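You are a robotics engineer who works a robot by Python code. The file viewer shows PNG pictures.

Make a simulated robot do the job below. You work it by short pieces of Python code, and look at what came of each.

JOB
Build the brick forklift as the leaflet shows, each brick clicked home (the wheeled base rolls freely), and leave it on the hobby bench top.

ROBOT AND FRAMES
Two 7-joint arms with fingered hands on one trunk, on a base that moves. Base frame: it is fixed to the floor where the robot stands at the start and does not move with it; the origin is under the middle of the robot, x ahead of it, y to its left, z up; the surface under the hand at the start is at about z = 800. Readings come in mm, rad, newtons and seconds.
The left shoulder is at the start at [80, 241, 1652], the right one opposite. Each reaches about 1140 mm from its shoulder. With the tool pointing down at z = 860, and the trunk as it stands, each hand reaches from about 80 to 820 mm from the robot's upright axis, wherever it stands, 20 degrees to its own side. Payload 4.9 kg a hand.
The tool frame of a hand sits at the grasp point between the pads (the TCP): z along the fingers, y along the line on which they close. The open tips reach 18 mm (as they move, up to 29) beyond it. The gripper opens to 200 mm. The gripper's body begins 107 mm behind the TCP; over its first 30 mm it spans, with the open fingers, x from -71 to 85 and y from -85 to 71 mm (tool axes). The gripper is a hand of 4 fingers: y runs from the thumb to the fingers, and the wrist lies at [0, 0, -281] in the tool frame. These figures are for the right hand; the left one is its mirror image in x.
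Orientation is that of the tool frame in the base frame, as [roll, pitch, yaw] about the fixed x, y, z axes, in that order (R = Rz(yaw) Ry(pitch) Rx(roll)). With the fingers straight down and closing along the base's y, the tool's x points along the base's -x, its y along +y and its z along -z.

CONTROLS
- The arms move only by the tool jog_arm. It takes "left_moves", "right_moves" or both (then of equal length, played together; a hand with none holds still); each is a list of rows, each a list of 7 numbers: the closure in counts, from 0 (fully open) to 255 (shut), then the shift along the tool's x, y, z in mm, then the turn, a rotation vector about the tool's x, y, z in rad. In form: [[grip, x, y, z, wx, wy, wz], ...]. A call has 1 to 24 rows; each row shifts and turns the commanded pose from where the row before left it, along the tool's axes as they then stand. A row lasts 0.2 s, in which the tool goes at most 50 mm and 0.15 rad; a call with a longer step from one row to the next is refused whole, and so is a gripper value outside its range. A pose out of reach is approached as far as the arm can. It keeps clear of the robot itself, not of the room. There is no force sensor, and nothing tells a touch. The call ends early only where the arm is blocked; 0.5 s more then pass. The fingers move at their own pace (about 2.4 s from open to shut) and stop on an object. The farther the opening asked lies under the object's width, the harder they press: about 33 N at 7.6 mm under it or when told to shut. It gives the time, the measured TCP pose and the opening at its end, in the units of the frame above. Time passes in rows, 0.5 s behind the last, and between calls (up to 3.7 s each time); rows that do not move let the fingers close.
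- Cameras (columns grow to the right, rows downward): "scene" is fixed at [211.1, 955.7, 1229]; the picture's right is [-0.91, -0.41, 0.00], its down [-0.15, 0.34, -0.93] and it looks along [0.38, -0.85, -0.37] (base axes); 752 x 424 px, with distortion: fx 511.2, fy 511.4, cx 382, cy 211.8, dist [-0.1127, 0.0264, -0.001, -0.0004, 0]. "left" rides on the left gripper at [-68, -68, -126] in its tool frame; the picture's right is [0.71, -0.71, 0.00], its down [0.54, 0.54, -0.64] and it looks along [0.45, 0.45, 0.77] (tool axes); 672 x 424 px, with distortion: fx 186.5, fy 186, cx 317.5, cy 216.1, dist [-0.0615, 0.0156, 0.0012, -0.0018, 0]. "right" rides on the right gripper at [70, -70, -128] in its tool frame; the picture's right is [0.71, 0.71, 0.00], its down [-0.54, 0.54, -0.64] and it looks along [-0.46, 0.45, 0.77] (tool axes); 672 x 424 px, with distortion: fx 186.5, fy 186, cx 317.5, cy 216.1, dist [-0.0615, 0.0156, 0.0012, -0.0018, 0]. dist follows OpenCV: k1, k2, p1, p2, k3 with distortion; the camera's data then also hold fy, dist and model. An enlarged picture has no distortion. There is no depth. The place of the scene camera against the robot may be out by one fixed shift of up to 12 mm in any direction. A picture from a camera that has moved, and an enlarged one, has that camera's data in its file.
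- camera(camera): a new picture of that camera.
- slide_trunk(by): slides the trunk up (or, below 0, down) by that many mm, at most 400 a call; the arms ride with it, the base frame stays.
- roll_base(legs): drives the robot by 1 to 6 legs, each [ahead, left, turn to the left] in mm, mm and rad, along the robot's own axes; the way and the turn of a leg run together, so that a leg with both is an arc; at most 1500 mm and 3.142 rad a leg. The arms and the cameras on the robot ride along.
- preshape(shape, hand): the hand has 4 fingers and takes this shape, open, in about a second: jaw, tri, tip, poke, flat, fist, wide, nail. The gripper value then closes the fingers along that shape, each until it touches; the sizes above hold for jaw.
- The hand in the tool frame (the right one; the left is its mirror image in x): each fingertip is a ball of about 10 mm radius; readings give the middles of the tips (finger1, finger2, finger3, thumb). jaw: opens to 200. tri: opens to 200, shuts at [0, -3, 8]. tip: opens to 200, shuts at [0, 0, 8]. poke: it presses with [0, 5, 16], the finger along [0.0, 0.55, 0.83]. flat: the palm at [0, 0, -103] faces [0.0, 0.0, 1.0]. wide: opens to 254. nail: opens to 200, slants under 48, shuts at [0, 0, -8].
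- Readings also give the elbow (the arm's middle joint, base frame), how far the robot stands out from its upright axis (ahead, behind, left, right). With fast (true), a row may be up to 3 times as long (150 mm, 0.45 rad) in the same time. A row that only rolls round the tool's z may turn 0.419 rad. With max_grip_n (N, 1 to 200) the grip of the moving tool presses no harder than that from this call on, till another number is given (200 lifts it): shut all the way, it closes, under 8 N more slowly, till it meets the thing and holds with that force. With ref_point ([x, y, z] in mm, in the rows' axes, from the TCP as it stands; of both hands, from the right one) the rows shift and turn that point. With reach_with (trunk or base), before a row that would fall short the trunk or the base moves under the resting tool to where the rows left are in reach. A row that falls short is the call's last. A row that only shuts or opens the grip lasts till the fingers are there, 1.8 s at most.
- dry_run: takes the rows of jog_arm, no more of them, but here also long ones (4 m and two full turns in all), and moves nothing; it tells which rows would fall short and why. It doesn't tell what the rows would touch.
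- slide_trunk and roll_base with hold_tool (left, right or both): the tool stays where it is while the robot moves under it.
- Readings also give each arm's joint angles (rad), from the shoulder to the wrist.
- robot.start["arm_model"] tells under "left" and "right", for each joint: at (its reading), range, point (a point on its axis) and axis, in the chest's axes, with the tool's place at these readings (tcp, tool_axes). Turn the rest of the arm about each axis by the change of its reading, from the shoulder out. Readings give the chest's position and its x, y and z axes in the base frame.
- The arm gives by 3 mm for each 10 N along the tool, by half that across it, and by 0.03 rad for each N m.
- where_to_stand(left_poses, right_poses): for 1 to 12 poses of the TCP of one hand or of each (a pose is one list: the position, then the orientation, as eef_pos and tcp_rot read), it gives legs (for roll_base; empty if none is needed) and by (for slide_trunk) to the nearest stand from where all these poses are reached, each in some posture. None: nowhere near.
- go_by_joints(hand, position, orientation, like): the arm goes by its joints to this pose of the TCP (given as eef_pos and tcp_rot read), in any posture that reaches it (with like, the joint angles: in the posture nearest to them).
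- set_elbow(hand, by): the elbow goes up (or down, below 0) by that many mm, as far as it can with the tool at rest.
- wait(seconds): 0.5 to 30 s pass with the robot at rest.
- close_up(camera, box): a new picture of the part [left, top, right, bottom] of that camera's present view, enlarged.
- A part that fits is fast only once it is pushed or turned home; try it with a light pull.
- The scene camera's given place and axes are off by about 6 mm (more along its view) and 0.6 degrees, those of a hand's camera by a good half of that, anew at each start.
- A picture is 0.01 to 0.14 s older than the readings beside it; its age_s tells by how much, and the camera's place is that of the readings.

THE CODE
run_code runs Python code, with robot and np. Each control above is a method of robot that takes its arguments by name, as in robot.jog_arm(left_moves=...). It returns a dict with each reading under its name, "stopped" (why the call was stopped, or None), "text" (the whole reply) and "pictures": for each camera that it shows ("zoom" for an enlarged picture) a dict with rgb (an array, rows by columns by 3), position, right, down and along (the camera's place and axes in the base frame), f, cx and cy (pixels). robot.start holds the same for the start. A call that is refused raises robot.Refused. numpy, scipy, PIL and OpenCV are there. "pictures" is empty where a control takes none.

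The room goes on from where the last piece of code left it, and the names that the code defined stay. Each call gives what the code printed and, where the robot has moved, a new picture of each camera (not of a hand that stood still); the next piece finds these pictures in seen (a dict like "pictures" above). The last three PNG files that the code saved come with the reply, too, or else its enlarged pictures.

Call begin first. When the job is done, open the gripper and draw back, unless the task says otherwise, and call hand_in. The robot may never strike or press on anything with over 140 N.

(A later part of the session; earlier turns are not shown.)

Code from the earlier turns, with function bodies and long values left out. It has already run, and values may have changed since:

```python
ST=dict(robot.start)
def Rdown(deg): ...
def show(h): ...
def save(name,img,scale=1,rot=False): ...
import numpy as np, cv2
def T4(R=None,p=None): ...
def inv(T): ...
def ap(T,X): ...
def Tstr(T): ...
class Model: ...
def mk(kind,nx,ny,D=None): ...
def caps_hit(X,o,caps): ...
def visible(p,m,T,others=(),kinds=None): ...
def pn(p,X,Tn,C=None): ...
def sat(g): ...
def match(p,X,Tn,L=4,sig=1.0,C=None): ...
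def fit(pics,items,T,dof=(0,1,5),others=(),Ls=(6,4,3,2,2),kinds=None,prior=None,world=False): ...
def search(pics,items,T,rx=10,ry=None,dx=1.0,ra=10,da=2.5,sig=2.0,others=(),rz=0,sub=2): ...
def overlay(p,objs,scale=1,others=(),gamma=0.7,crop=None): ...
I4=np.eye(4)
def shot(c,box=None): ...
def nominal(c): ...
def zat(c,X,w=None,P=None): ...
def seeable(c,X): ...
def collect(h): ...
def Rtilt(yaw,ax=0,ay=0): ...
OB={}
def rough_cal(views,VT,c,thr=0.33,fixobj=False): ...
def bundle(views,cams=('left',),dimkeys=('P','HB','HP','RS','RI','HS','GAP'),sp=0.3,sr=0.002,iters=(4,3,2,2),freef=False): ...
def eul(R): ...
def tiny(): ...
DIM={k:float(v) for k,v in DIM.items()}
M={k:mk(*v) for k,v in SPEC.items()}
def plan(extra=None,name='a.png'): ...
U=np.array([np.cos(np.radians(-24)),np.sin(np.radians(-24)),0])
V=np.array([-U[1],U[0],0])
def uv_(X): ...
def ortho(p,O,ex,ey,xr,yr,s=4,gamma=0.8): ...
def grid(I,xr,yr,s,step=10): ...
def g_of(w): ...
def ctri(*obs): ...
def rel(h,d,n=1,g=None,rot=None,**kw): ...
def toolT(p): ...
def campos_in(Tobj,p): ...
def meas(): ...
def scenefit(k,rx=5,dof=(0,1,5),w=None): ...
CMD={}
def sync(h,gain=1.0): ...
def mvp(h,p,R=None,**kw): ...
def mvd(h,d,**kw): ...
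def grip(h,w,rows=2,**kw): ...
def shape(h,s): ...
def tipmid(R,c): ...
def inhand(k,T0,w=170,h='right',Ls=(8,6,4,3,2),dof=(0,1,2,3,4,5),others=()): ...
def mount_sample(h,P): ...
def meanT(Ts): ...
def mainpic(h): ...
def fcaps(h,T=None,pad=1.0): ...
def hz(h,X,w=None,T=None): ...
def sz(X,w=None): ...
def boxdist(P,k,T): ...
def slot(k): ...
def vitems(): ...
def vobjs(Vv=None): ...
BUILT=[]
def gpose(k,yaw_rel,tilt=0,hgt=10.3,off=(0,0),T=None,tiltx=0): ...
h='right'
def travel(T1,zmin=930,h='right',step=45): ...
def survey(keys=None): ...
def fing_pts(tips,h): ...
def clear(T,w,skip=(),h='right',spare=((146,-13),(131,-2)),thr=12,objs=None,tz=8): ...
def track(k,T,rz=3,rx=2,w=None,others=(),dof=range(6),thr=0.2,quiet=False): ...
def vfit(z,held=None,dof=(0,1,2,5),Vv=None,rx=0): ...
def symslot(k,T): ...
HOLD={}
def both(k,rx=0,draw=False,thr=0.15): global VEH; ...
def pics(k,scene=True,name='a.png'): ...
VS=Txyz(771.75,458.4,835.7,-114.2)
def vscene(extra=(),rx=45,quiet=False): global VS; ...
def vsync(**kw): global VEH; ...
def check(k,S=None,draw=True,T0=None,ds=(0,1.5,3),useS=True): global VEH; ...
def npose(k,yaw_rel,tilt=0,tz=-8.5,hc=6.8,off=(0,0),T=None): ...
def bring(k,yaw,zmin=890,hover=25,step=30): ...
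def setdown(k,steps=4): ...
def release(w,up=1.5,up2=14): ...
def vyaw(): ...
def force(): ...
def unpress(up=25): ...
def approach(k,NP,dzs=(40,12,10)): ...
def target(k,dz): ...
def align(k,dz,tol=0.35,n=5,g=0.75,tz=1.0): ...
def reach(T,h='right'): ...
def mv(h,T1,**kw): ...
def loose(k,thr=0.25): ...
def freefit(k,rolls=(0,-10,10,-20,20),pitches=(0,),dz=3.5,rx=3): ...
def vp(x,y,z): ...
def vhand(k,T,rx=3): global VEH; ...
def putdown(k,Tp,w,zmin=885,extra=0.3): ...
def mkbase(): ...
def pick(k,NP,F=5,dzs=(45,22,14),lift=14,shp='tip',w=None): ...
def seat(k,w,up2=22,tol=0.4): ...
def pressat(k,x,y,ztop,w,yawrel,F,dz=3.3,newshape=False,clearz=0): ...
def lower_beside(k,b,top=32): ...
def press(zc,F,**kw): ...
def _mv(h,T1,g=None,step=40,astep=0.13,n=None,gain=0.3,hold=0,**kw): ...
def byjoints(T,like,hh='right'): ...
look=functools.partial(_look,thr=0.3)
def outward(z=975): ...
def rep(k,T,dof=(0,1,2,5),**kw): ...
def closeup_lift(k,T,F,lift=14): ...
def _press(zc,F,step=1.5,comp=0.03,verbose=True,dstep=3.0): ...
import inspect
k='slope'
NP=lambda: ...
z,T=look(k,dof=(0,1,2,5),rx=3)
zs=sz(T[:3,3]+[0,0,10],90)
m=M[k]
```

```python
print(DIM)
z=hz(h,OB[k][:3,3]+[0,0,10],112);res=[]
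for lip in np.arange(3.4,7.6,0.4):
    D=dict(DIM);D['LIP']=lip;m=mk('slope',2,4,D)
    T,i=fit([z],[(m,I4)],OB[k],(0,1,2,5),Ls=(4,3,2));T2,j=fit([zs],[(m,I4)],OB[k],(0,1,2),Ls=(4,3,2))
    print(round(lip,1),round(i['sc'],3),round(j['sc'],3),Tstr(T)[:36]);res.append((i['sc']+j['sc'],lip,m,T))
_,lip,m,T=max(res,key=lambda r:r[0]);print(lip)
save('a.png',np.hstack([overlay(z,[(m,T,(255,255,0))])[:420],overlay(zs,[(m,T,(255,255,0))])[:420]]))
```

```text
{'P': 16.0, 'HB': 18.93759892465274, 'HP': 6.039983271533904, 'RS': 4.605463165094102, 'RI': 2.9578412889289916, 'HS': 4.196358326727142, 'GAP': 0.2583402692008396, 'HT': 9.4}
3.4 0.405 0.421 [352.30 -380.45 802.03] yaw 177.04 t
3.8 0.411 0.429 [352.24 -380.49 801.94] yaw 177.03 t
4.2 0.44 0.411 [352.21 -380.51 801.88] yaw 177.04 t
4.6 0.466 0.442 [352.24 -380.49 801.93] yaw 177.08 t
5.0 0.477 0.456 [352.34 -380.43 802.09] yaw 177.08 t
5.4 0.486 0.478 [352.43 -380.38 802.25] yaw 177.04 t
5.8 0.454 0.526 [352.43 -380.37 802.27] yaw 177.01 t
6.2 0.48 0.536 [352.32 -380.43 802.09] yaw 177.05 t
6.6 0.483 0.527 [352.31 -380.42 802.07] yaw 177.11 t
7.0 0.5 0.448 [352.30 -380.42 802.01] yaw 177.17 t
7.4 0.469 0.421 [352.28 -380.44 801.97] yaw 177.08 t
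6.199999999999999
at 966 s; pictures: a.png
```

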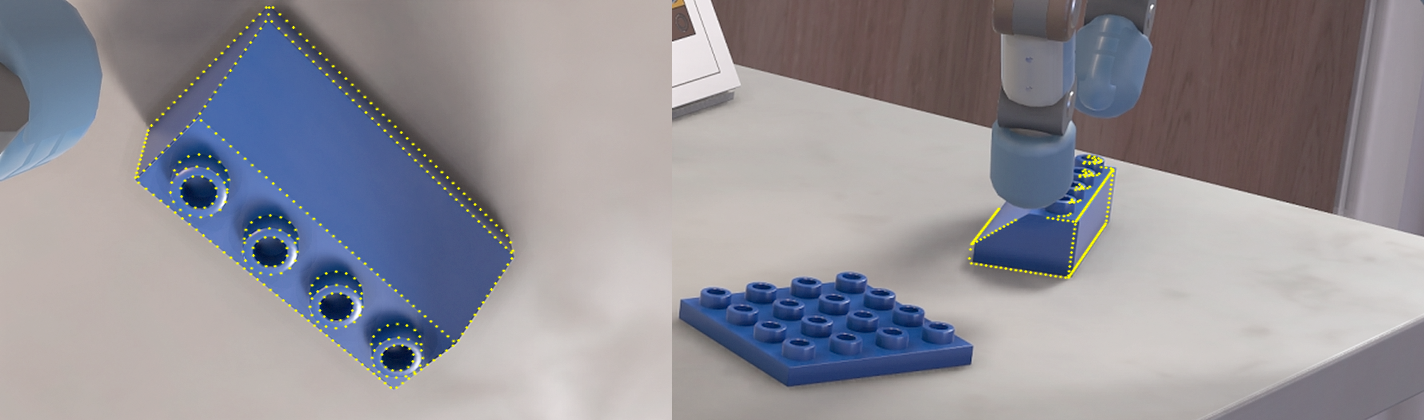

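```python
M[k]=m;DIM['LIP']=6.2;OB[k]=T
NP=lambda:gpose(k,0,0,12.5,(4,0))
grip(h,78,rows=3,max_grip_n=200)
mv(h,T4(None,[0,0,12])@NP(),step=6,gain=0);z,T=look(k,dof=(0,1,2,5),rx=2);OB[k]=T
mv(h,NP(),step=4,gain=0);z,T=rep(k,T)
closeup_lift(k,T,4.5)
z,T=track(k,CMD[h]@HOLD['T'])
save('a.png',overlay(z,[(M[k],T,(255,255,0))]))
```

```text
grip 78 -> 77.7 [0.0, 49.0, 8.2] [-0.7, -49.0, 8.4]
slope [353.47 -380.41 802.65] yaw 177.01 tiltY 0.00 tiltX 0.00 | tool [-5.15 -0.08 -31.94] yaw -0.04 tiltY 0.00 tiltX 0.00 0.48
823.1 in tool [-3.94 -0.32 -20.85] yaw -0.05 tiltY 0.00 tiltX 0.00 [0.0, 49.0, 8.2] [-0.7, -49.0, 8.4] 77.9
grip 0 -> 61.4 [-0.5, 40.7, 7.8] [0.0, -38.6, 8.3]
t970.9 z823.1 slope in tool [-3.70 1.01 -20.84] yaw -0.02 tiltY -0.00 tiltX 0.17 0.45 61.4
t972.0 z837.1 slope in tool [-3.65 0.96 -20.86] yaw 0.09 tiltY -0.11 tiltX 0.26 0.52 61.4
[[132.3, 0.1, -3.5], [-0.5, 40.7, 7.8], [-125.4, -0.2, 2.6], [0.0, -38.6, 8.3]]
t972.0 z837.1 slope in tool [-3.65 0.96 -20.85] yaw 0.09 tiltY -0.11 tiltX 0.26 0.52 61.4
at 972 s; pictures: scene, right, a.png
```

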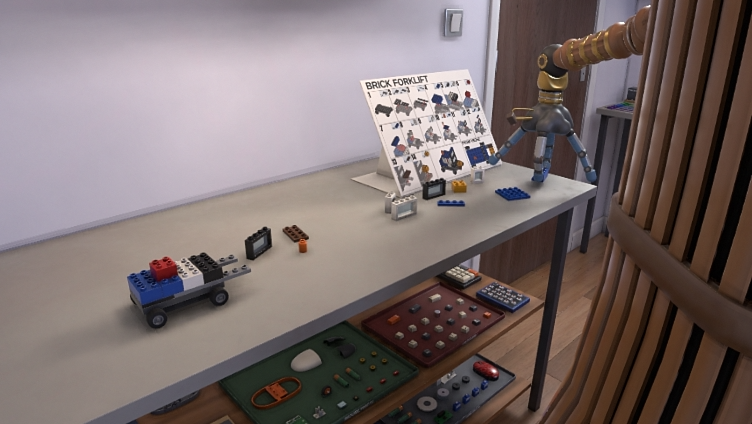

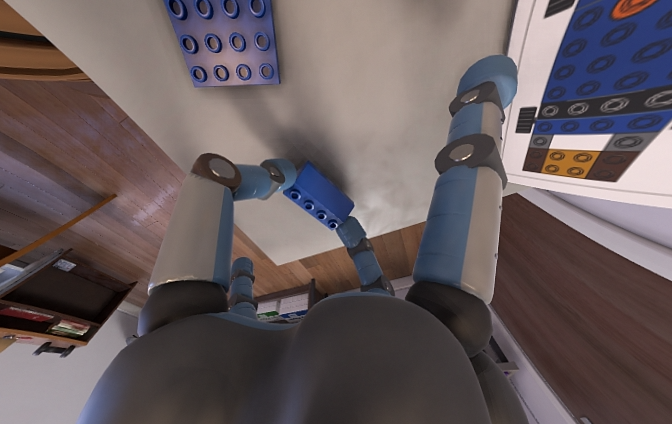

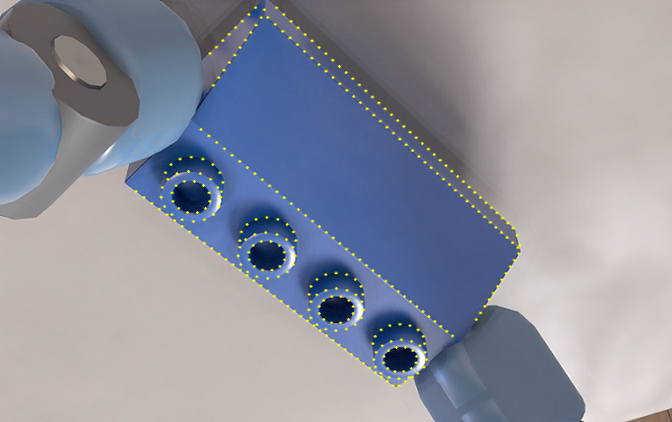

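```python
travel(T4(Rdown(-160),[430,-220,940]),zmin=935,step=30)
outward()
HOLD['bias']=np.array([-2.5,0,0])
E=bring(k,-113,zmin=935,hover=36)
lower_beside(k,(-2.5,0,0));pics(k)
```

```text
q [-0.895, 0.024, 1.23, 1.89, -0.019, -1.901, 0.49]
right [790.8 259.8 975.1] [   0.09    0.23 -112.85] open 60.4 q [ 0.46  0.11 -0.29  1.84  0.04 -1.94  0.66] t 986.7
None [403.3, 161.4, 1145.7]
t986.7 z975.0 slope in tool [-3.85 1.01 -20.89] yaw 0.24 tiltY -0.30 tiltX 0.39 0.51 60.4
scene veh [769.99 478.82 835.70] yaw -114.54 til moved [-0.02 -0.05] 0.43
right [788.6 521.7 917.3] [  -0.32    0.34 -114.74] open 60.7 q [ 0.09  0.36 -0.45  1.39  0.16 -1.72  1.22] t 990.3
scene veh [770.06 478.77 835.70] yaw -114.59 til moved [0.02 0.09] 0.42
t990 z917.4 err(veh axes) [-2.85 1.12 36.20] yaw 0.17 tiltY 0.18 tiltX -0.00 | inhand [ 3.9   1.06 20.86] veh [768.46 478.43 834.4 ] 0.44 60.7
t991 z909.2 err(veh axes) [-2.26 -1.03 27.40] yaw -0.18 tiltY 0.02 tiltX -0.05 | inhand [ 3.92  1.01 20.81] veh [769.59 478.21 835.06] 0.44 60.7
t992 z909.6 err(veh axes) [-2.79 0.25 27.64] yaw -0.15 tiltY 0.00 tiltX 0.01 | inhand [ 3.91  1.03 20.83] veh [769.1  478.04 835.25] 0.44 60.7
t993 z898.0 err(veh axes) [-1.47 0.02 16.83] yaw 0.43 tiltY 0.13 tiltX 0.07 | inhand [ 3.91  1.08 20.9 ] veh [769.24 479.11 834.35] 0.45 60.6
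t994 z888.2 err(veh axes) [-3.46 -0.16 5.82] yaw 0.77 tiltY 0.08 tiltX 0.46 | inhand [ 4.39  0.77 21.13] veh [768.97 478.71 835.3 ] 0.45 59.7
t994 z889.0 err(veh axes) [-2.79 0.36 7.21] yaw -0.32 tiltY -0.13 tiltX -0.13 | inhand [ 4.01  0.87 21.09] veh [768.47 478.46 834.84] 0.44 60.0
at 994 s; pictures: scene, right, a.png
```

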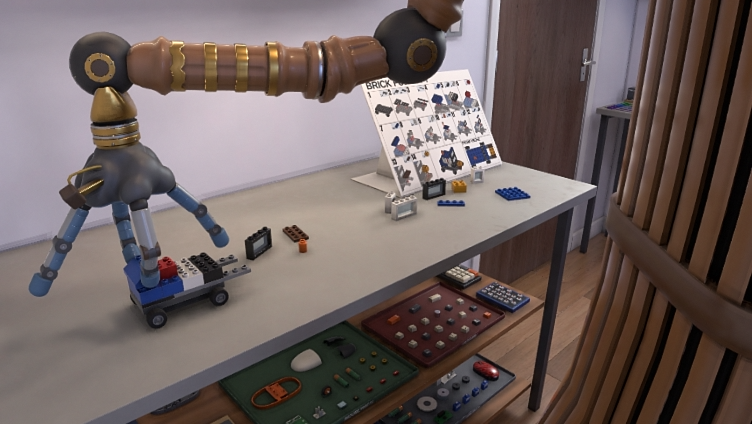

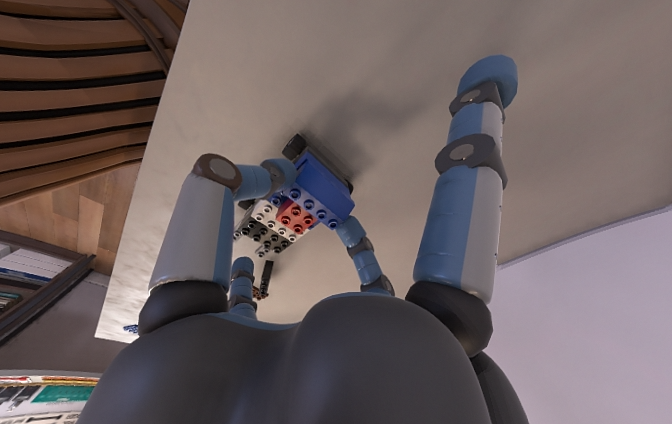

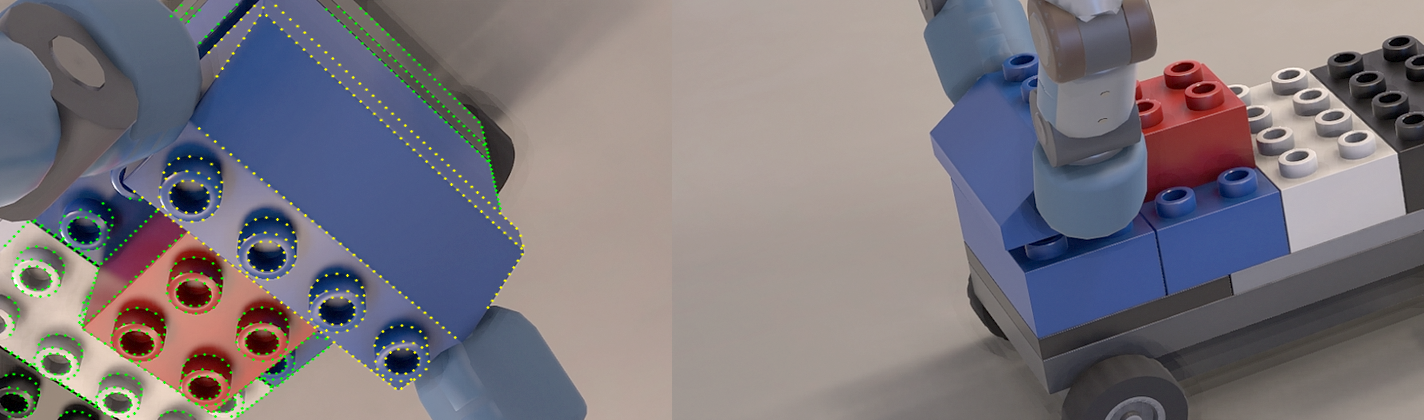

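```python
seat(k,80)
ok=pressat(k,-49,0,44.8,12,0,52);print(ok)
```

```text
t995 z887.0 err(veh axes) [-0.26 -0.52 5.47] yaw -0.47 tiltY 0.13 tiltX -0.11 | inhand [ 4.02  0.91 20.9 ] veh [769.14 478.05 834.75] 0.45 60.0
t995 z886.8 err(veh axes) [-0.62 -0.73 5.44] yaw -0.01 tiltY 0.00 tiltX 0.01 | inhand [ 3.99  0.95 20.95] veh [769.45 477.38 834.53] 0.46 60.0
t996 z886.7 err(veh axes) [0.08 -0.04 4.72] yaw 0.01 tiltY 0.05 tiltX -0.04 | inhand [ 4.02  0.91 20.9 ] veh [769.42 477.81 835.12] 0.46 60.0
t996 z885.7 err(veh axes) [0.03 0.20 3.92] yaw 0.30 tiltY 0.24 tiltX -0.04 | inhand [ 4.04  0.86 20.91] veh [768.93 478.01 834.92] 0.46 60.0
t997 z884.7 err(veh axes) [0.04 0.20 3.64] yaw 0.28 tiltY 0.83 tiltX 0.01 | inhand [ 4.2   0.78 20.69] veh [768.94 478.19 834.41] 0.46 60.0
t997 z883.7 err(veh axes) [0.04 0.17 3.56] yaw 0.27 tiltY 0.83 tiltX 0.04 | inhand [ 4.19  0.98 20.58] veh [769.15 478.08 833.6 ] 0.46 60.4
grip 80 -> 78.9 [0.0, 49.1, 8.5] [0.0, -49.7, 8.3]
veh [769.57 478.77 834.17] yaw -114.93 0.46 tcp in veh [-42.99  -0.67  72.29]
free slope [0.03 0.18 3.73] yaw 0.13 tiltY 0.56 tiltX -0.10 0.55
grip 12 -> 11.5 [-0.3, 16.6, 8.5] [-0.7, -16.1, 8.1]
veh [768.81 478.18 834.53] yaw -114.85 0.45 tcp in veh [-48.64   1.3   82.98]
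veh [769.23 478.13 834.62] yaw -114.77 0.45 tcp in veh [-48.87  -0.33  72.21]
tips under load [-0.3, 15.9, 8.5] [-0.4, -13.9, 7.5]
press (dz,F): [(4.9, 5), (2.1, 6), (1.8, 15), (0.1, 19), (-1.1, 25), (-1.1, 35), (-0.0, 49)]
grip 90 -> 89.7 [-0.1, 54.6, 8.2] [0.5, -54.5, 7.9]
  hand slope err [0.01 0.05 0.06] yaw -0.00 tiltY -0.16 tiltX -0.06 sc 0.53 0.45 veh [768.24 477.31 834.96] yaw -115.15
  scene slope err [0.05 -0.01 0.27] yaw -0.38 tiltY 0.80 tiltX -0.05 sc 0.49 0.43 veh [769.90 478.29 835.70] yaw -114.79
True
at 1021 s; pictures: scene, right, a.png
```

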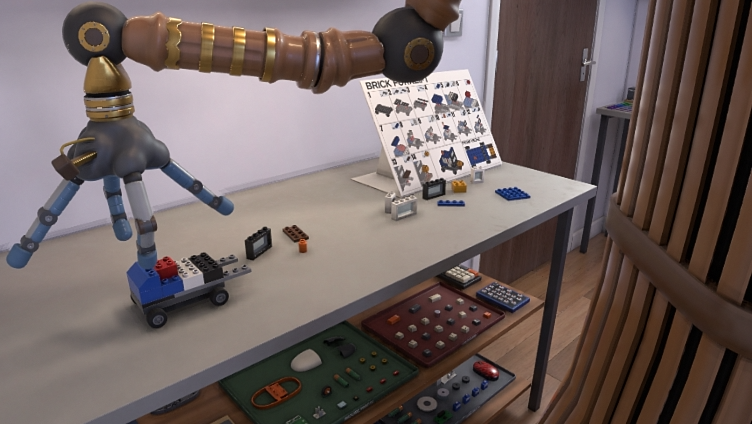

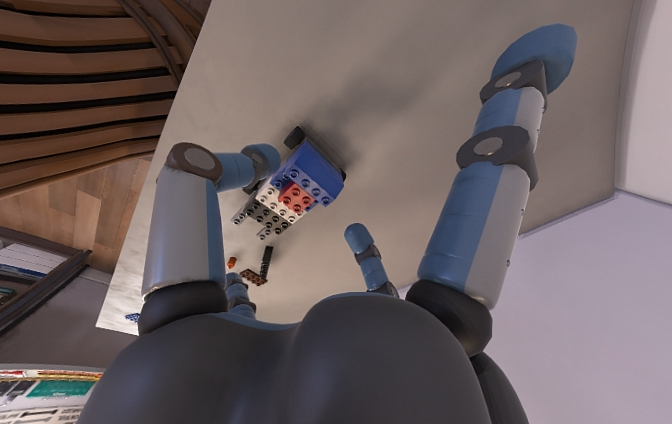

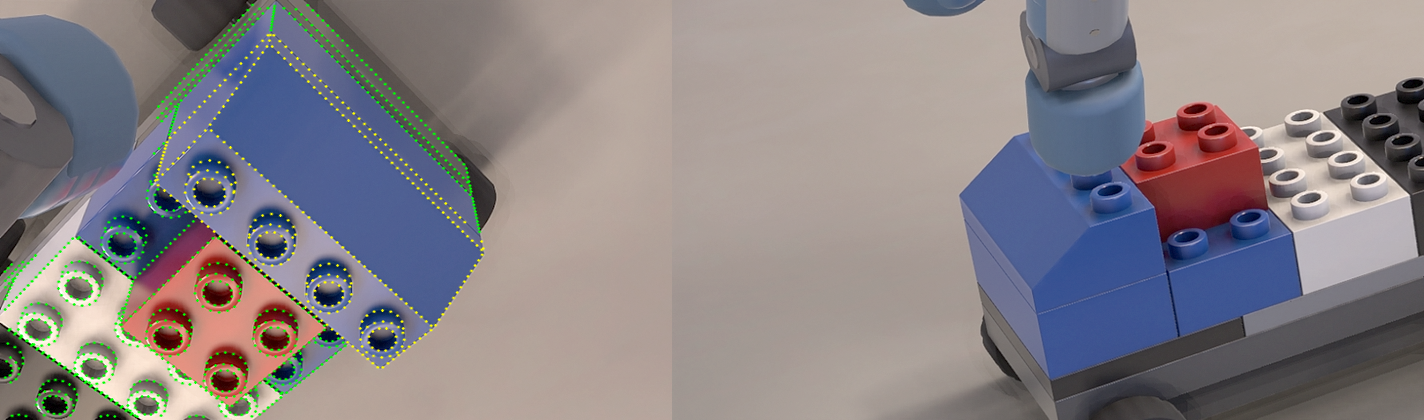

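```python
z1=sz(ap(VS,np.array([-52,-20,27.])),60);z2=hz(h,vp(-64,0,25.6),70)
g=lambda z:(255*(z['rgb'][:420]/255.)**0.6).astype(np.uint8)
save('a.png',g(z1),1.6);save('b.png',g(z2),1.6)
```

```text
at 1021 s; pictures: a.png, b.png
```

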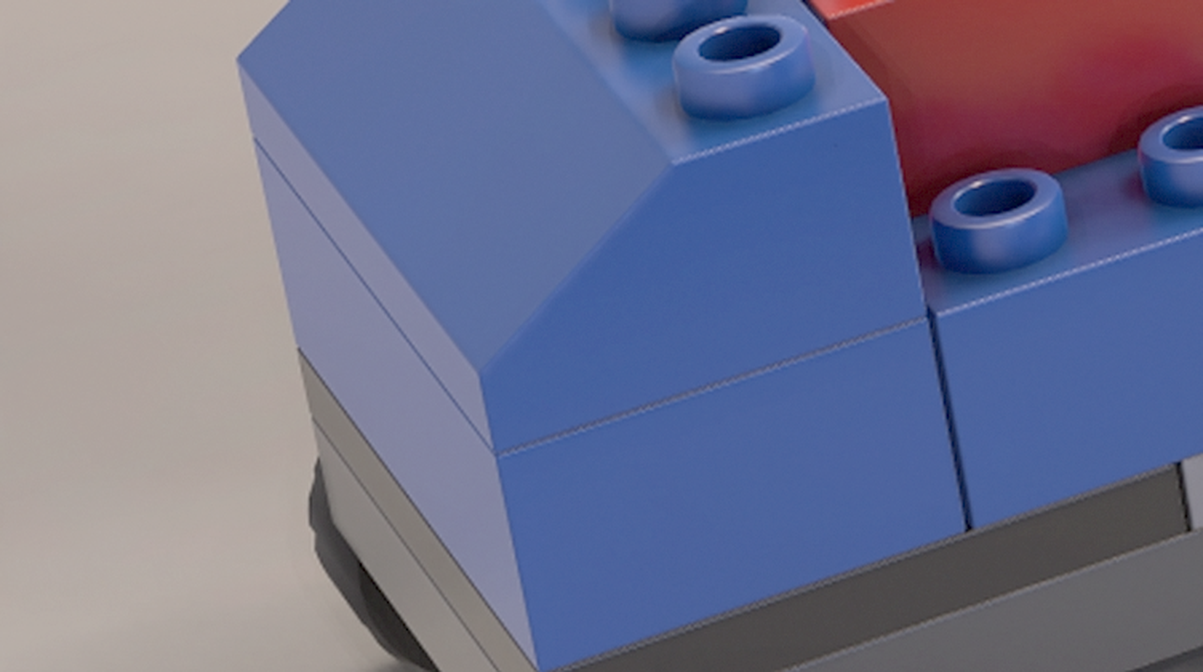

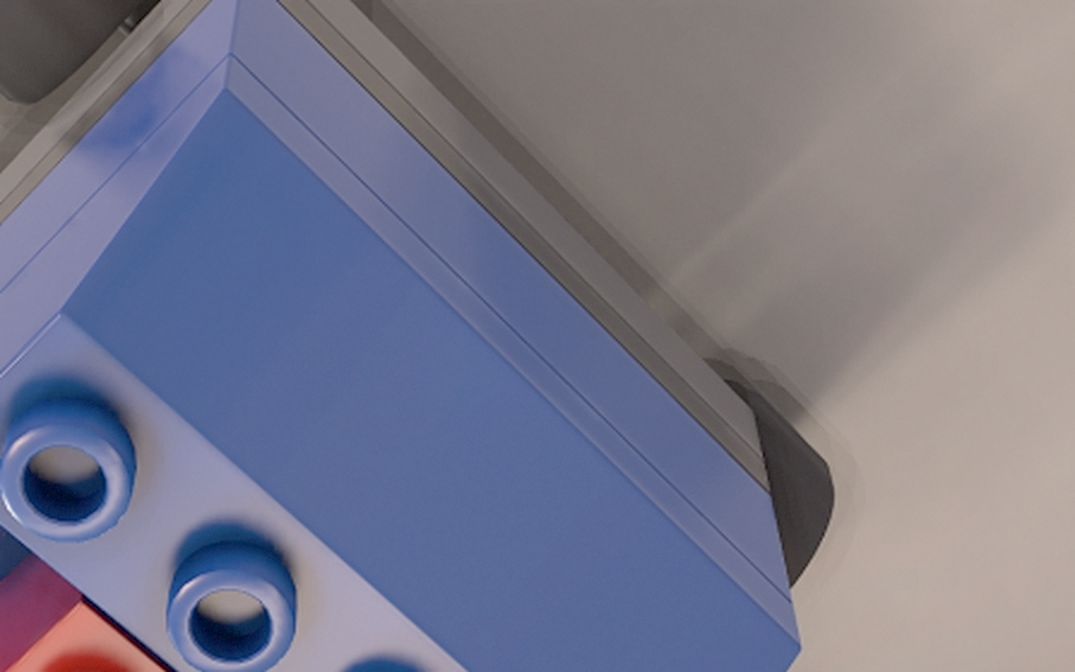

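```python
ok=pressat(k,-50,0,44.8,12,0,66,dz=0.3);print(ok)
z1=sz(ap(VS,np.array([-52,-20,27.])),60);save('b.png',g(z1),1.6)
```

```text
grip 12 -> 11.6 [-0.4, 15.7, 7.6] [0.5, -15.6, 8.0]
veh [768.71 477.13 835.54] yaw -115.16 0.42 tcp in veh [-50.99   0.46  79.21]
veh [769.72 476.82 834.81] yaw -115.05 0.43 tcp in veh [-49.85  -0.95  70.03]
tips under load [-0.1, 15.2, 7.8] [-0.4, -14.0, 8.7]
press (dz,F): [(-0.2, -2), (-1.7, 3), (-1.7, 13), (-1.4, 24), (-2.0, 32), (-1.0, 46), (-1.1, 55), (-1.7, 63)]
grip 90 -> 89.9 [-0.3, 55.3, 7.8] [0.2, -55.9, 7.8]
  hand slope err [0.02 0.04 0.10] yaw -0.04 tiltY -0.05 tiltX -0.12 sc 0.53 0.45 veh [768.68 475.68 833.96] yaw -115.00
  scene slope err [0.04 -0.01 0.33] yaw -0.40 tiltY 0.98 tiltX -0.11 sc 0.49 0.43 veh [769.43 477.14 835.70] yaw -114.83
True
at 1042 s; pictures: scene, a.png, b.png
```

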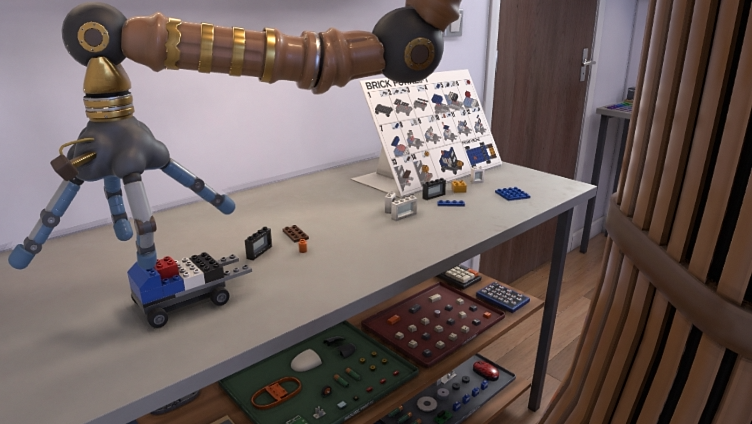

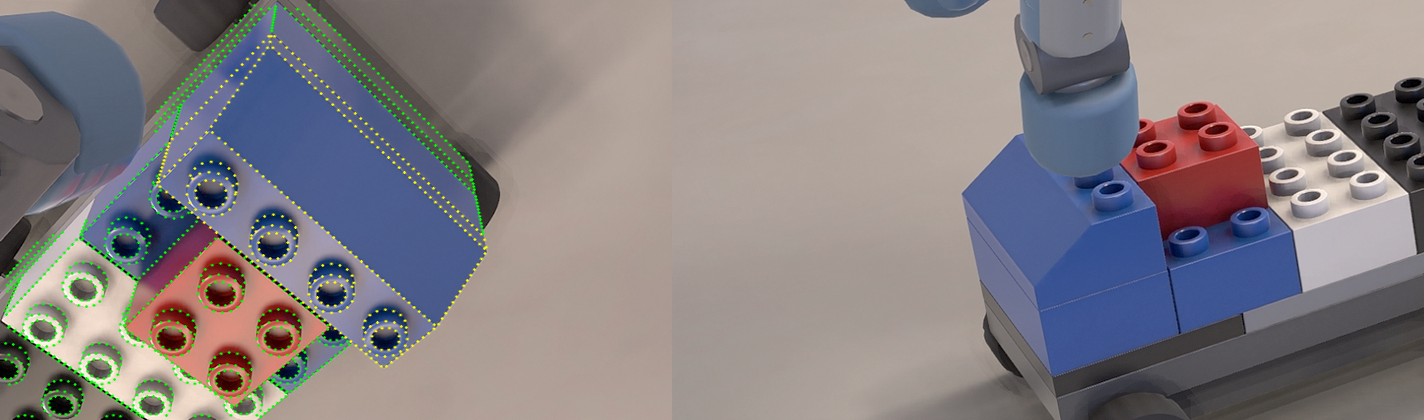

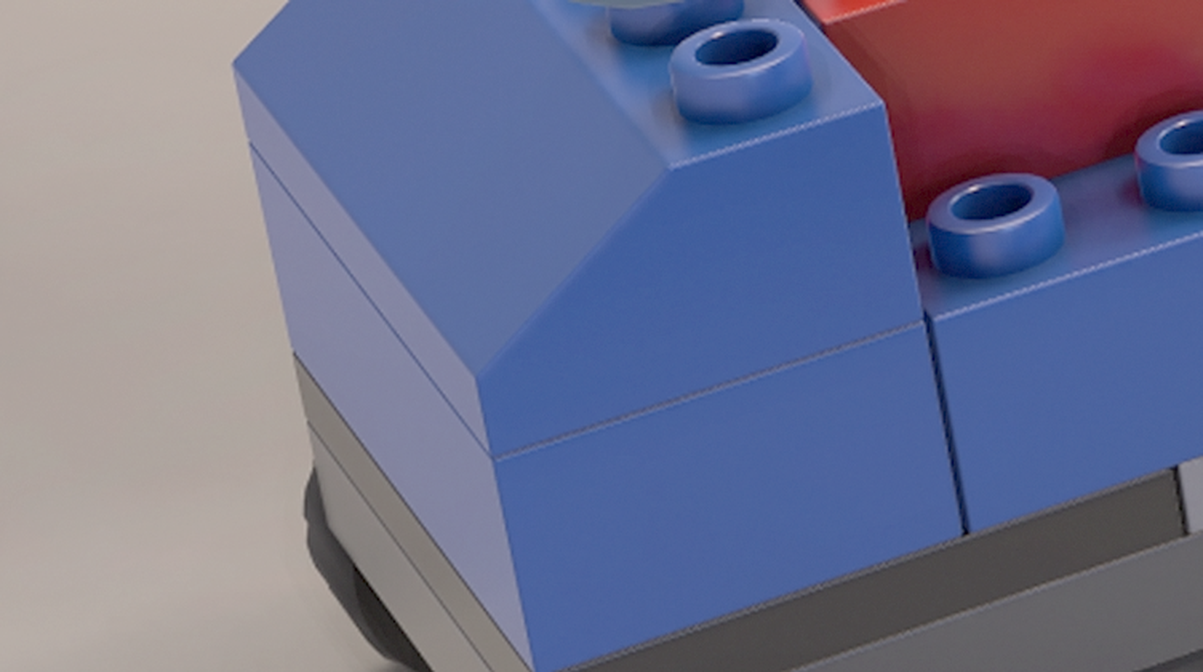

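```python
BUILT.append('slope');OB.pop('slope')
for k in('wwinA','wwinB'):
    print(k,OB[k][:3,3]@U,OB[k][:3,3]@V)
    for yr,w in((0,30),(-180,30),(-90,46),(90,46)):
        T=gpose(k,yr,0,34.5);print(' ',yr,clear(T,w,(k,),spare=((146,-13),(130,0)),thr=20),round(reach(T)))
k='wwinA'
travel(T4(None,[0,0,45])@gpose(k,-90,0,34.5),zmin=940,step=40);show(h)
z,T=look(k,dof=(0,1,2,5),rx=4);OB[k]=T
zs=sz(T[:3,3]+[-15,8,20],130)
save('a.png',np.hstack([overlay(z,[]),overlay(z,[(M[k],T,(255,255,0))])]));save('b.png',g(zs),1.6)
```

```text
wwinA 588.6891662316146 231.89487189118353
  0 {'s-:leaflet': -9.9, 't:wwin4': -2.8} 586
  -180 {'s+:leaflet': -9.9, 'f:wwin4': -2.8} 586
  -90 {'t:wwin4': 5.2} 586
  90 {'f:wwin4': 5.2} 586
wwinB 591.055447488157 -83.09906484859539
  0 {'s-:leaflet': -2.3, 't:leaflet': 14.6} 681
  -180 {'s+:leaflet': -2.3, 'f:leaflet': 14.6} 681
  -90 {'s-:leaflet': -11.1} 681
  90 {'s+:leaflet': -11.1} 681
right [631.5 -27.6 890.2] [  -0.26   -0.17 -174.27] open 90.0 q [ 0.74 -0.2   0.16  1.96  0.04 -1.76  1.01] t 1047.5
wwinA [632.36 -26.39 802.04] yaw -84.25 tiltY 0.00 tiltX 0.00 | tool [-0.63 -1.03 -88.07] yaw 89.95 tiltY -0.08 tiltX 0.05 0.48
at 1047 s; pictures: scene, right, a.png, b.png
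```

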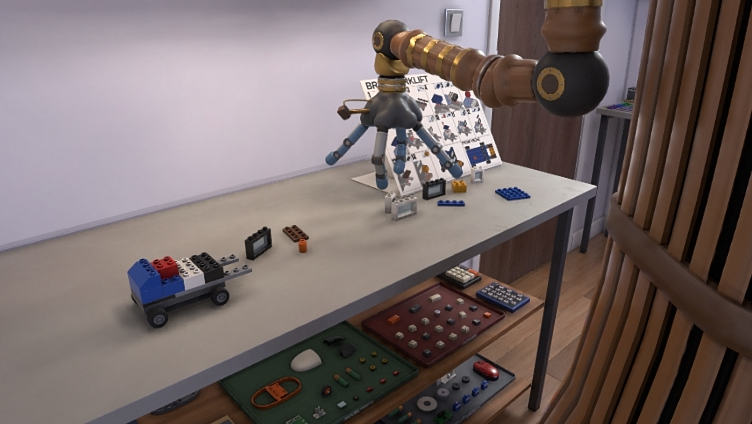

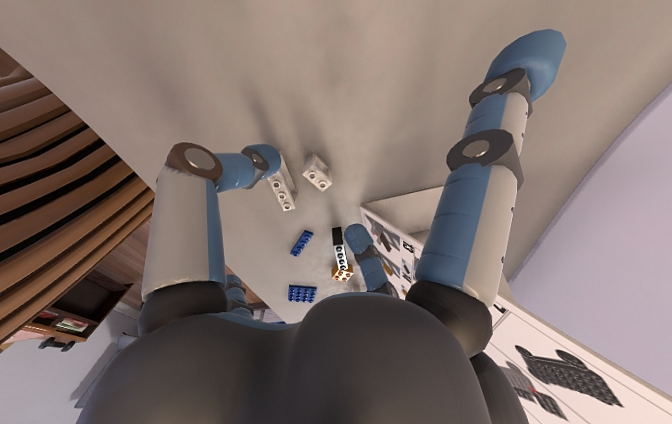

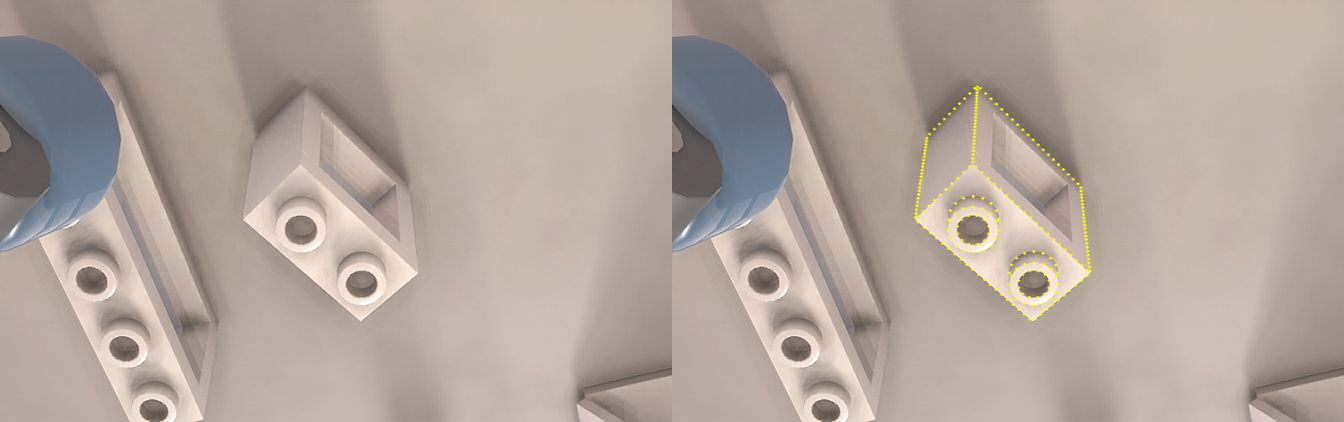

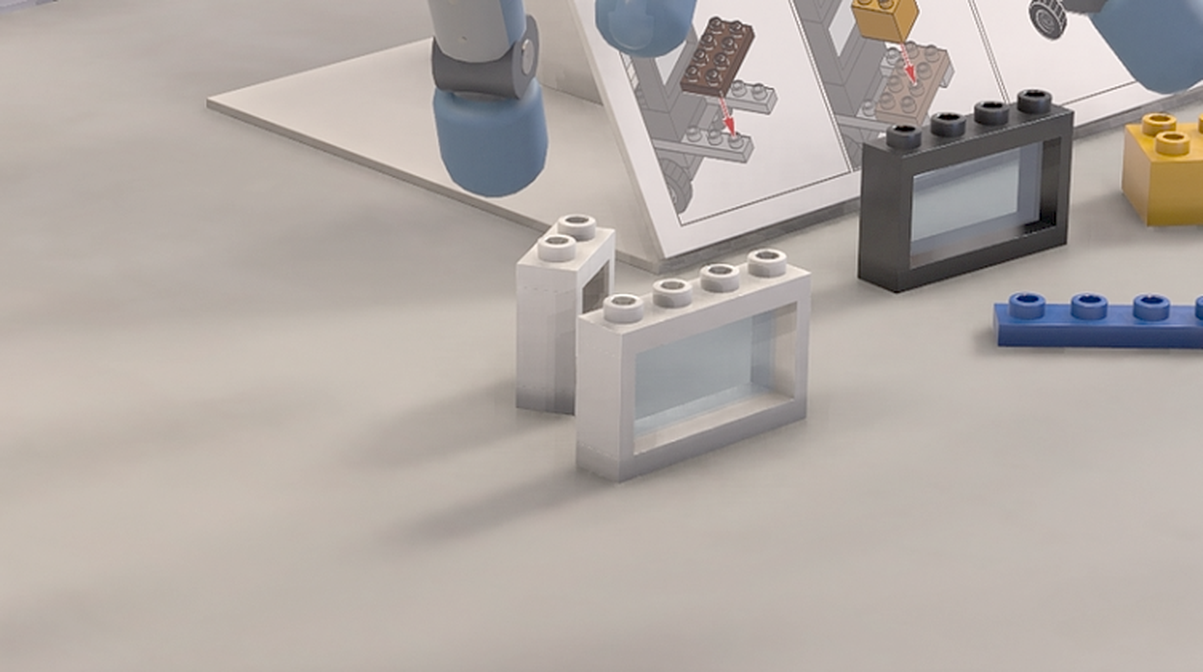

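```python
k='wwinA';NP=lambda:gpose(k,-90,0,34.0)
grip(h,43,rows=3,max_grip_n=200)
for dz in(24,14):
    mv(h,T4(None,[0,0,dz])@NP(),step=6,gain=0);z,T=look(k,dof=(0,1,2,5),rx=2);OB[k]=T
mv(h,NP(),step=4,gain=0);z,T=rep(k,T)
closeup_lift(k,T,4,lift=10)
z,T=track(k,CMD[h]@HOLD['T'])
zs=sz(T[:3,3]+[0,0,25],130)
save('a.png',np.hstack([overlay(z,[(M[k],T,(255,255,0))])[:420],g(zs)]))
```

```text
grip 43 -> 43.1 [0.0, 31.2, 7.8] [0.4, -30.6, 8.8]
wwinA [631.59 -25.11 801.18] yaw -84.12 tiltY 0.00 tiltX 0.00 | tool [0.64 -1.35 -66.85] yaw 90.13 tiltY 0.00 tiltX 0.00 0.42
wwinA [631.45 -25.52 801.12] yaw -83.96 tiltY 0.00 tiltX 0.00 | tool [0.19 0.39 -56.06] yaw 90.16 tiltY 0.00 tiltX 0.00 0.45
843.1 in tool [0.44 0.52 -42.08] yaw 89.60 tiltY 0.00 tiltX 0.00 [0.0, 31.2, 7.8] [0.2, -31.8, 8.0] 43.6
grip 0 -> 28.2 [0.6, 24.1, 8.2] [0.0, -23.2, 7.8]
t1053.7 z843.1 wwinA in tool [0.34 -0.43 -41.26] yaw 89.39 tiltY -0.00 tiltX 0.03 0.46 28.2
t1054.6 z853.1 wwinA in tool [0.24 -0.21 -41.16] yaw 89.35 tiltY -0.49 tiltX 0.08 0.47 27.9
[[128.5, 0.0, -0.2], [0.6, 24.1, 8.2], [-131.0, -0.4, -0.9], [-0.2, -23.8, 7.5]]
t1054.6 z853.1 wwinA in tool [0.24 -0.22 -41.15] yaw 89.35 tiltY -0.49 tiltX 0.08 0.47 27.9
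at 1055 s; pictures: scene, right, a.png
```

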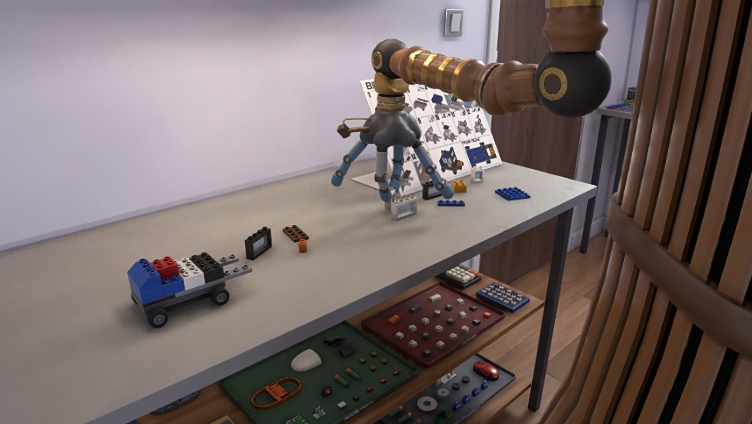

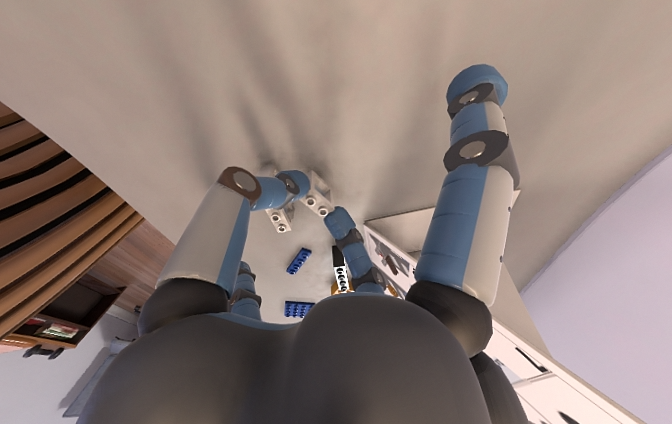

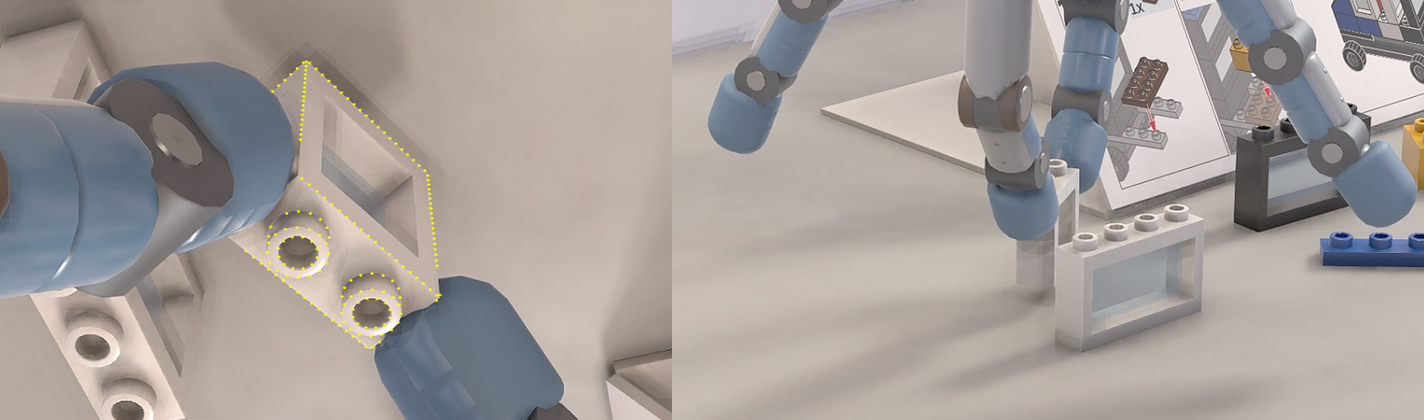

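```python
grip(h,0,rows=3,max_grip_n=10);z,T=track(k,CMD[h]@HOLD['T']);HOLD['T']=inv(CMD[h])@T;print(ST[h+'_fingertips'])
mvd(h,[0,0,45],step=8);z,T=track(k,CMD[h]@HOLD['T']);HOLD['T']=inv(CMD[h])@T
save('a.png',overlay(z,[(M[k],T,(255,255,0))]))
```

```text
grip 0 -> 26.8 [0.0, 23.1, 8.9] [0.8, -21.9, 8.3]
t1055.4 z853.1 wwinA in tool [0.25 -0.16 -41.08] yaw 89.36 tiltY 0.21 tiltX 0.06 0.46 26.8
[[116.6, 0.3, 6.0], [0.0, 23.1, 8.9], [-130.0, 0.1, 0.0], [0.8, -21.9, 8.3]]
t1057.1 z898.5 wwinA in tool [0.25 -0.15 -41.14] yaw 89.41 tiltY 0.19 tiltX 0.04 0.43 26.8
at 1057 s; pictures: scene, right, a.png
```

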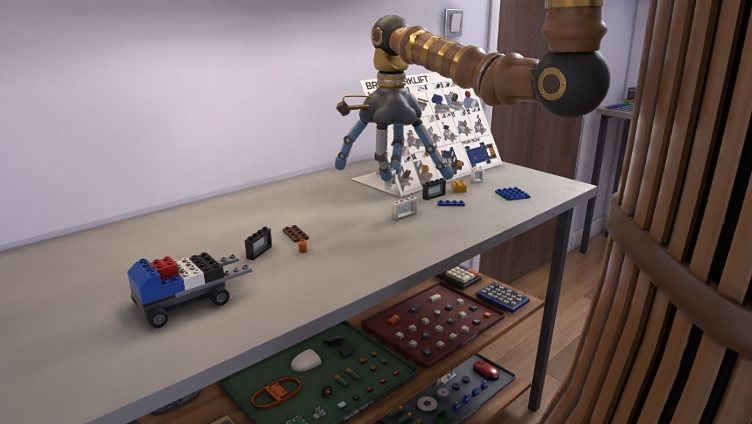

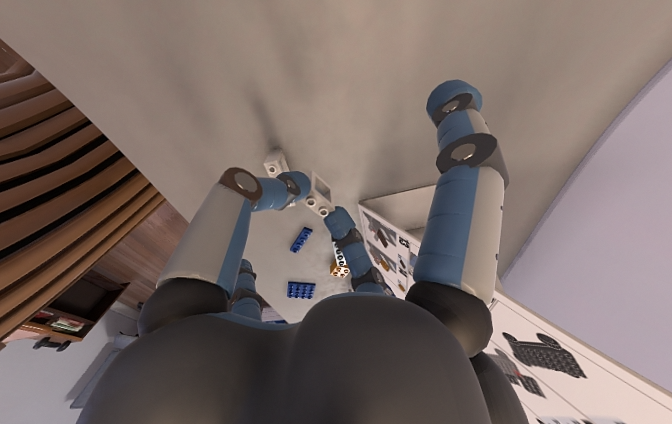

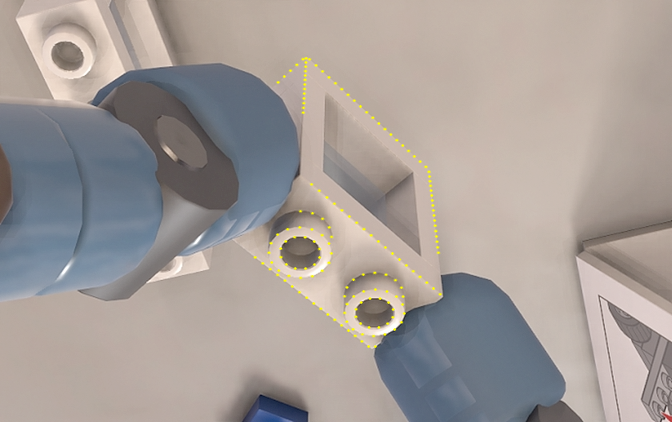

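```python
outward()
HOLD['bias']=np.array([2.5,-2.5,0])
E=bring(k,-25,zmin=955,hover=36)
lower_beside(k,(2.5,-2.5,0));pics(k)
```

```text
q [-1.475, -0.511, 1.372, 1.899, 0.504, -1.759, 1.063]
Traceback (most recent call last):
  File "code120", line 2, in <module>
    outward()
    ~~~~~~~^^
  File "code96", line 12, in outward
    mvd(h,[0,0,z-CMD[h][2,3]],step=15);byjoints(T4(R1,[790,260,z]),[0.3,0.3,-0.4,1.7,0.1,-1.9,1.0])
                                       ~~~~~~~~^^^^^^^^^^^^^^^^^^^^^^^^^^^^^^^^^^^^^^^^^^^^^^^^^^^^
  File "code91", line 5, in byjoints
    r=upd(robot.go_by_joints(hand=hh,position=[float(x) for x in T[:3,3]],orientation=eul(T[:3,:3]),like=like));sync(hh);CMD[hh]=meanT([CMD[hh],T]);show(hh);print(r['stopped'],ST[hh+'_elbow'])
          ~~~~~~~~~~~~~~~~~~^^^^^^^^^^^^^^^^^^^^^^^^^^^^^^^^^^^^^^^^^^^^^^^^^^^^^^^^^^^^^^^^^^^^^^^^^^^^^^^^^^
Refused: it found no way there; nothing moved
at 1067 s; pictures: scene, right
```

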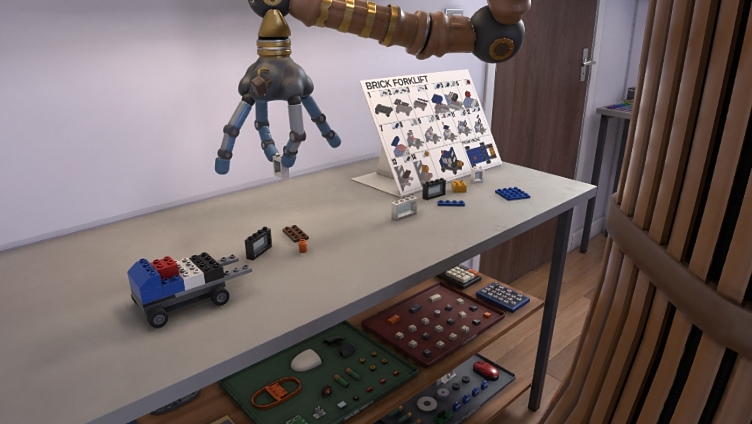

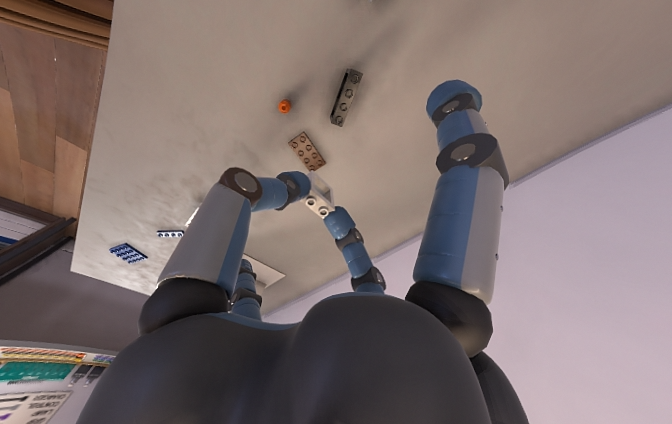

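```python
show(h);print(ST['right_elbow'],ST['chest position'],ST['chest axes'],ST['trunk travel left (down, up)'])
for j in robot.start['arm_model']['right']['joints'] if 'joints' in robot.start['arm_model']['right'] else [robot.start['arm_model']['right']]: print(j)
```

```text
right [759.3 200.  974.1] [   0.21    0.06 -112.96] open 26.8 q [-1.49 -0.52  1.41  1.94  0.52 -1.81  1.07] t 1066.9
[424.6, -36.6, 1193.8] [142.6, 335.3, 1583.1] [[0.9102, 0.4141, -0.0003], [-0.4141, 0.9102, 0.0006], [0.0005, -0.0004, 1.0]] [-601.0, 239.0]
{'at': [-0.30404, 0.08186, 0.17261, 1.81881, -0.01518, -1.89665, -1.44356], 'range': [[-1.8675, 1.8675], [-1.15192, 2.16421], [-2.56563, 2.56563], [0.03491, 2.56563], [-2.86234, 2.86234], [-2.00713, 2.00713], [-3.00197, 3.00197]], 'point': [[73.2, -241.3, 110.7], [73.6, -241.3, 0.4], [84.6, -238.0, -133.3], [151.1, -224.8, -441.7], [288.3, -206.7, -437.7], [551.5, -172.9, -346.1], [551.9, -172.9, -416.1]], 'axis': [[0.0039, 0.0002, -1.0], [0.2994, -0.9541, 0.001], [0.0818, 0.0247, -0.9963], [0.1318, -0.9912, -0.0137], [0.9376, 0.1201, 0.3264], [0.1269, -0.9919, 0.0006], [0.0066, 0.0002, -1.0]], 'slides': [False, False, False, False, False, False, False], 'tcp': [553.3, -172.9, -626.8], 'tool_axes': [[-1.0, 0.0001, -0.0066], [0.0001, 1.0, 0.0002], [0.0066, 0.0002, -1.0]]}
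at 1067 s; pictures: none, as the robot has not moved
```

```python
def fixelbow():
    R1=CMD[h][:3,:3]
    for p in ([800,300,965],[830,300,970],[780,340,965],[840,240,970],[790,260,960]):
        try:
            byjoints(T4(R1,p),[0.3,0.3,-0.4,1.7,0.1,-1.8,1.0]);return True
        except robot.Refused as e: print(p,e)
    return False
print(fixelbow())
z_,T=track(k,CMD[h]@HOLD['T']);HOLD['T']=inv(CMD[h])@T
```

```text
[800, 300, 965] it found no way there; nothing moved
[830, 300, 970] it found no way there; nothing moved
right [780.7 341.2 964.4] [   0.38   -0.34 -113.19] open 26.8 q [ 0.32  0.14 -0.32  1.78  0.04 -1.92  0.84] t 1073.6
None [415.8, 175.8, 1144.7]
True
t1073.6 z964.7 wwinA in tool [0.57 -0.20 -41.73] yaw 89.24 tiltY 0.32 tiltX 0.27 0.4 26.8
at 1074 s; pictures: scene, right, 2208_zoom.png
```

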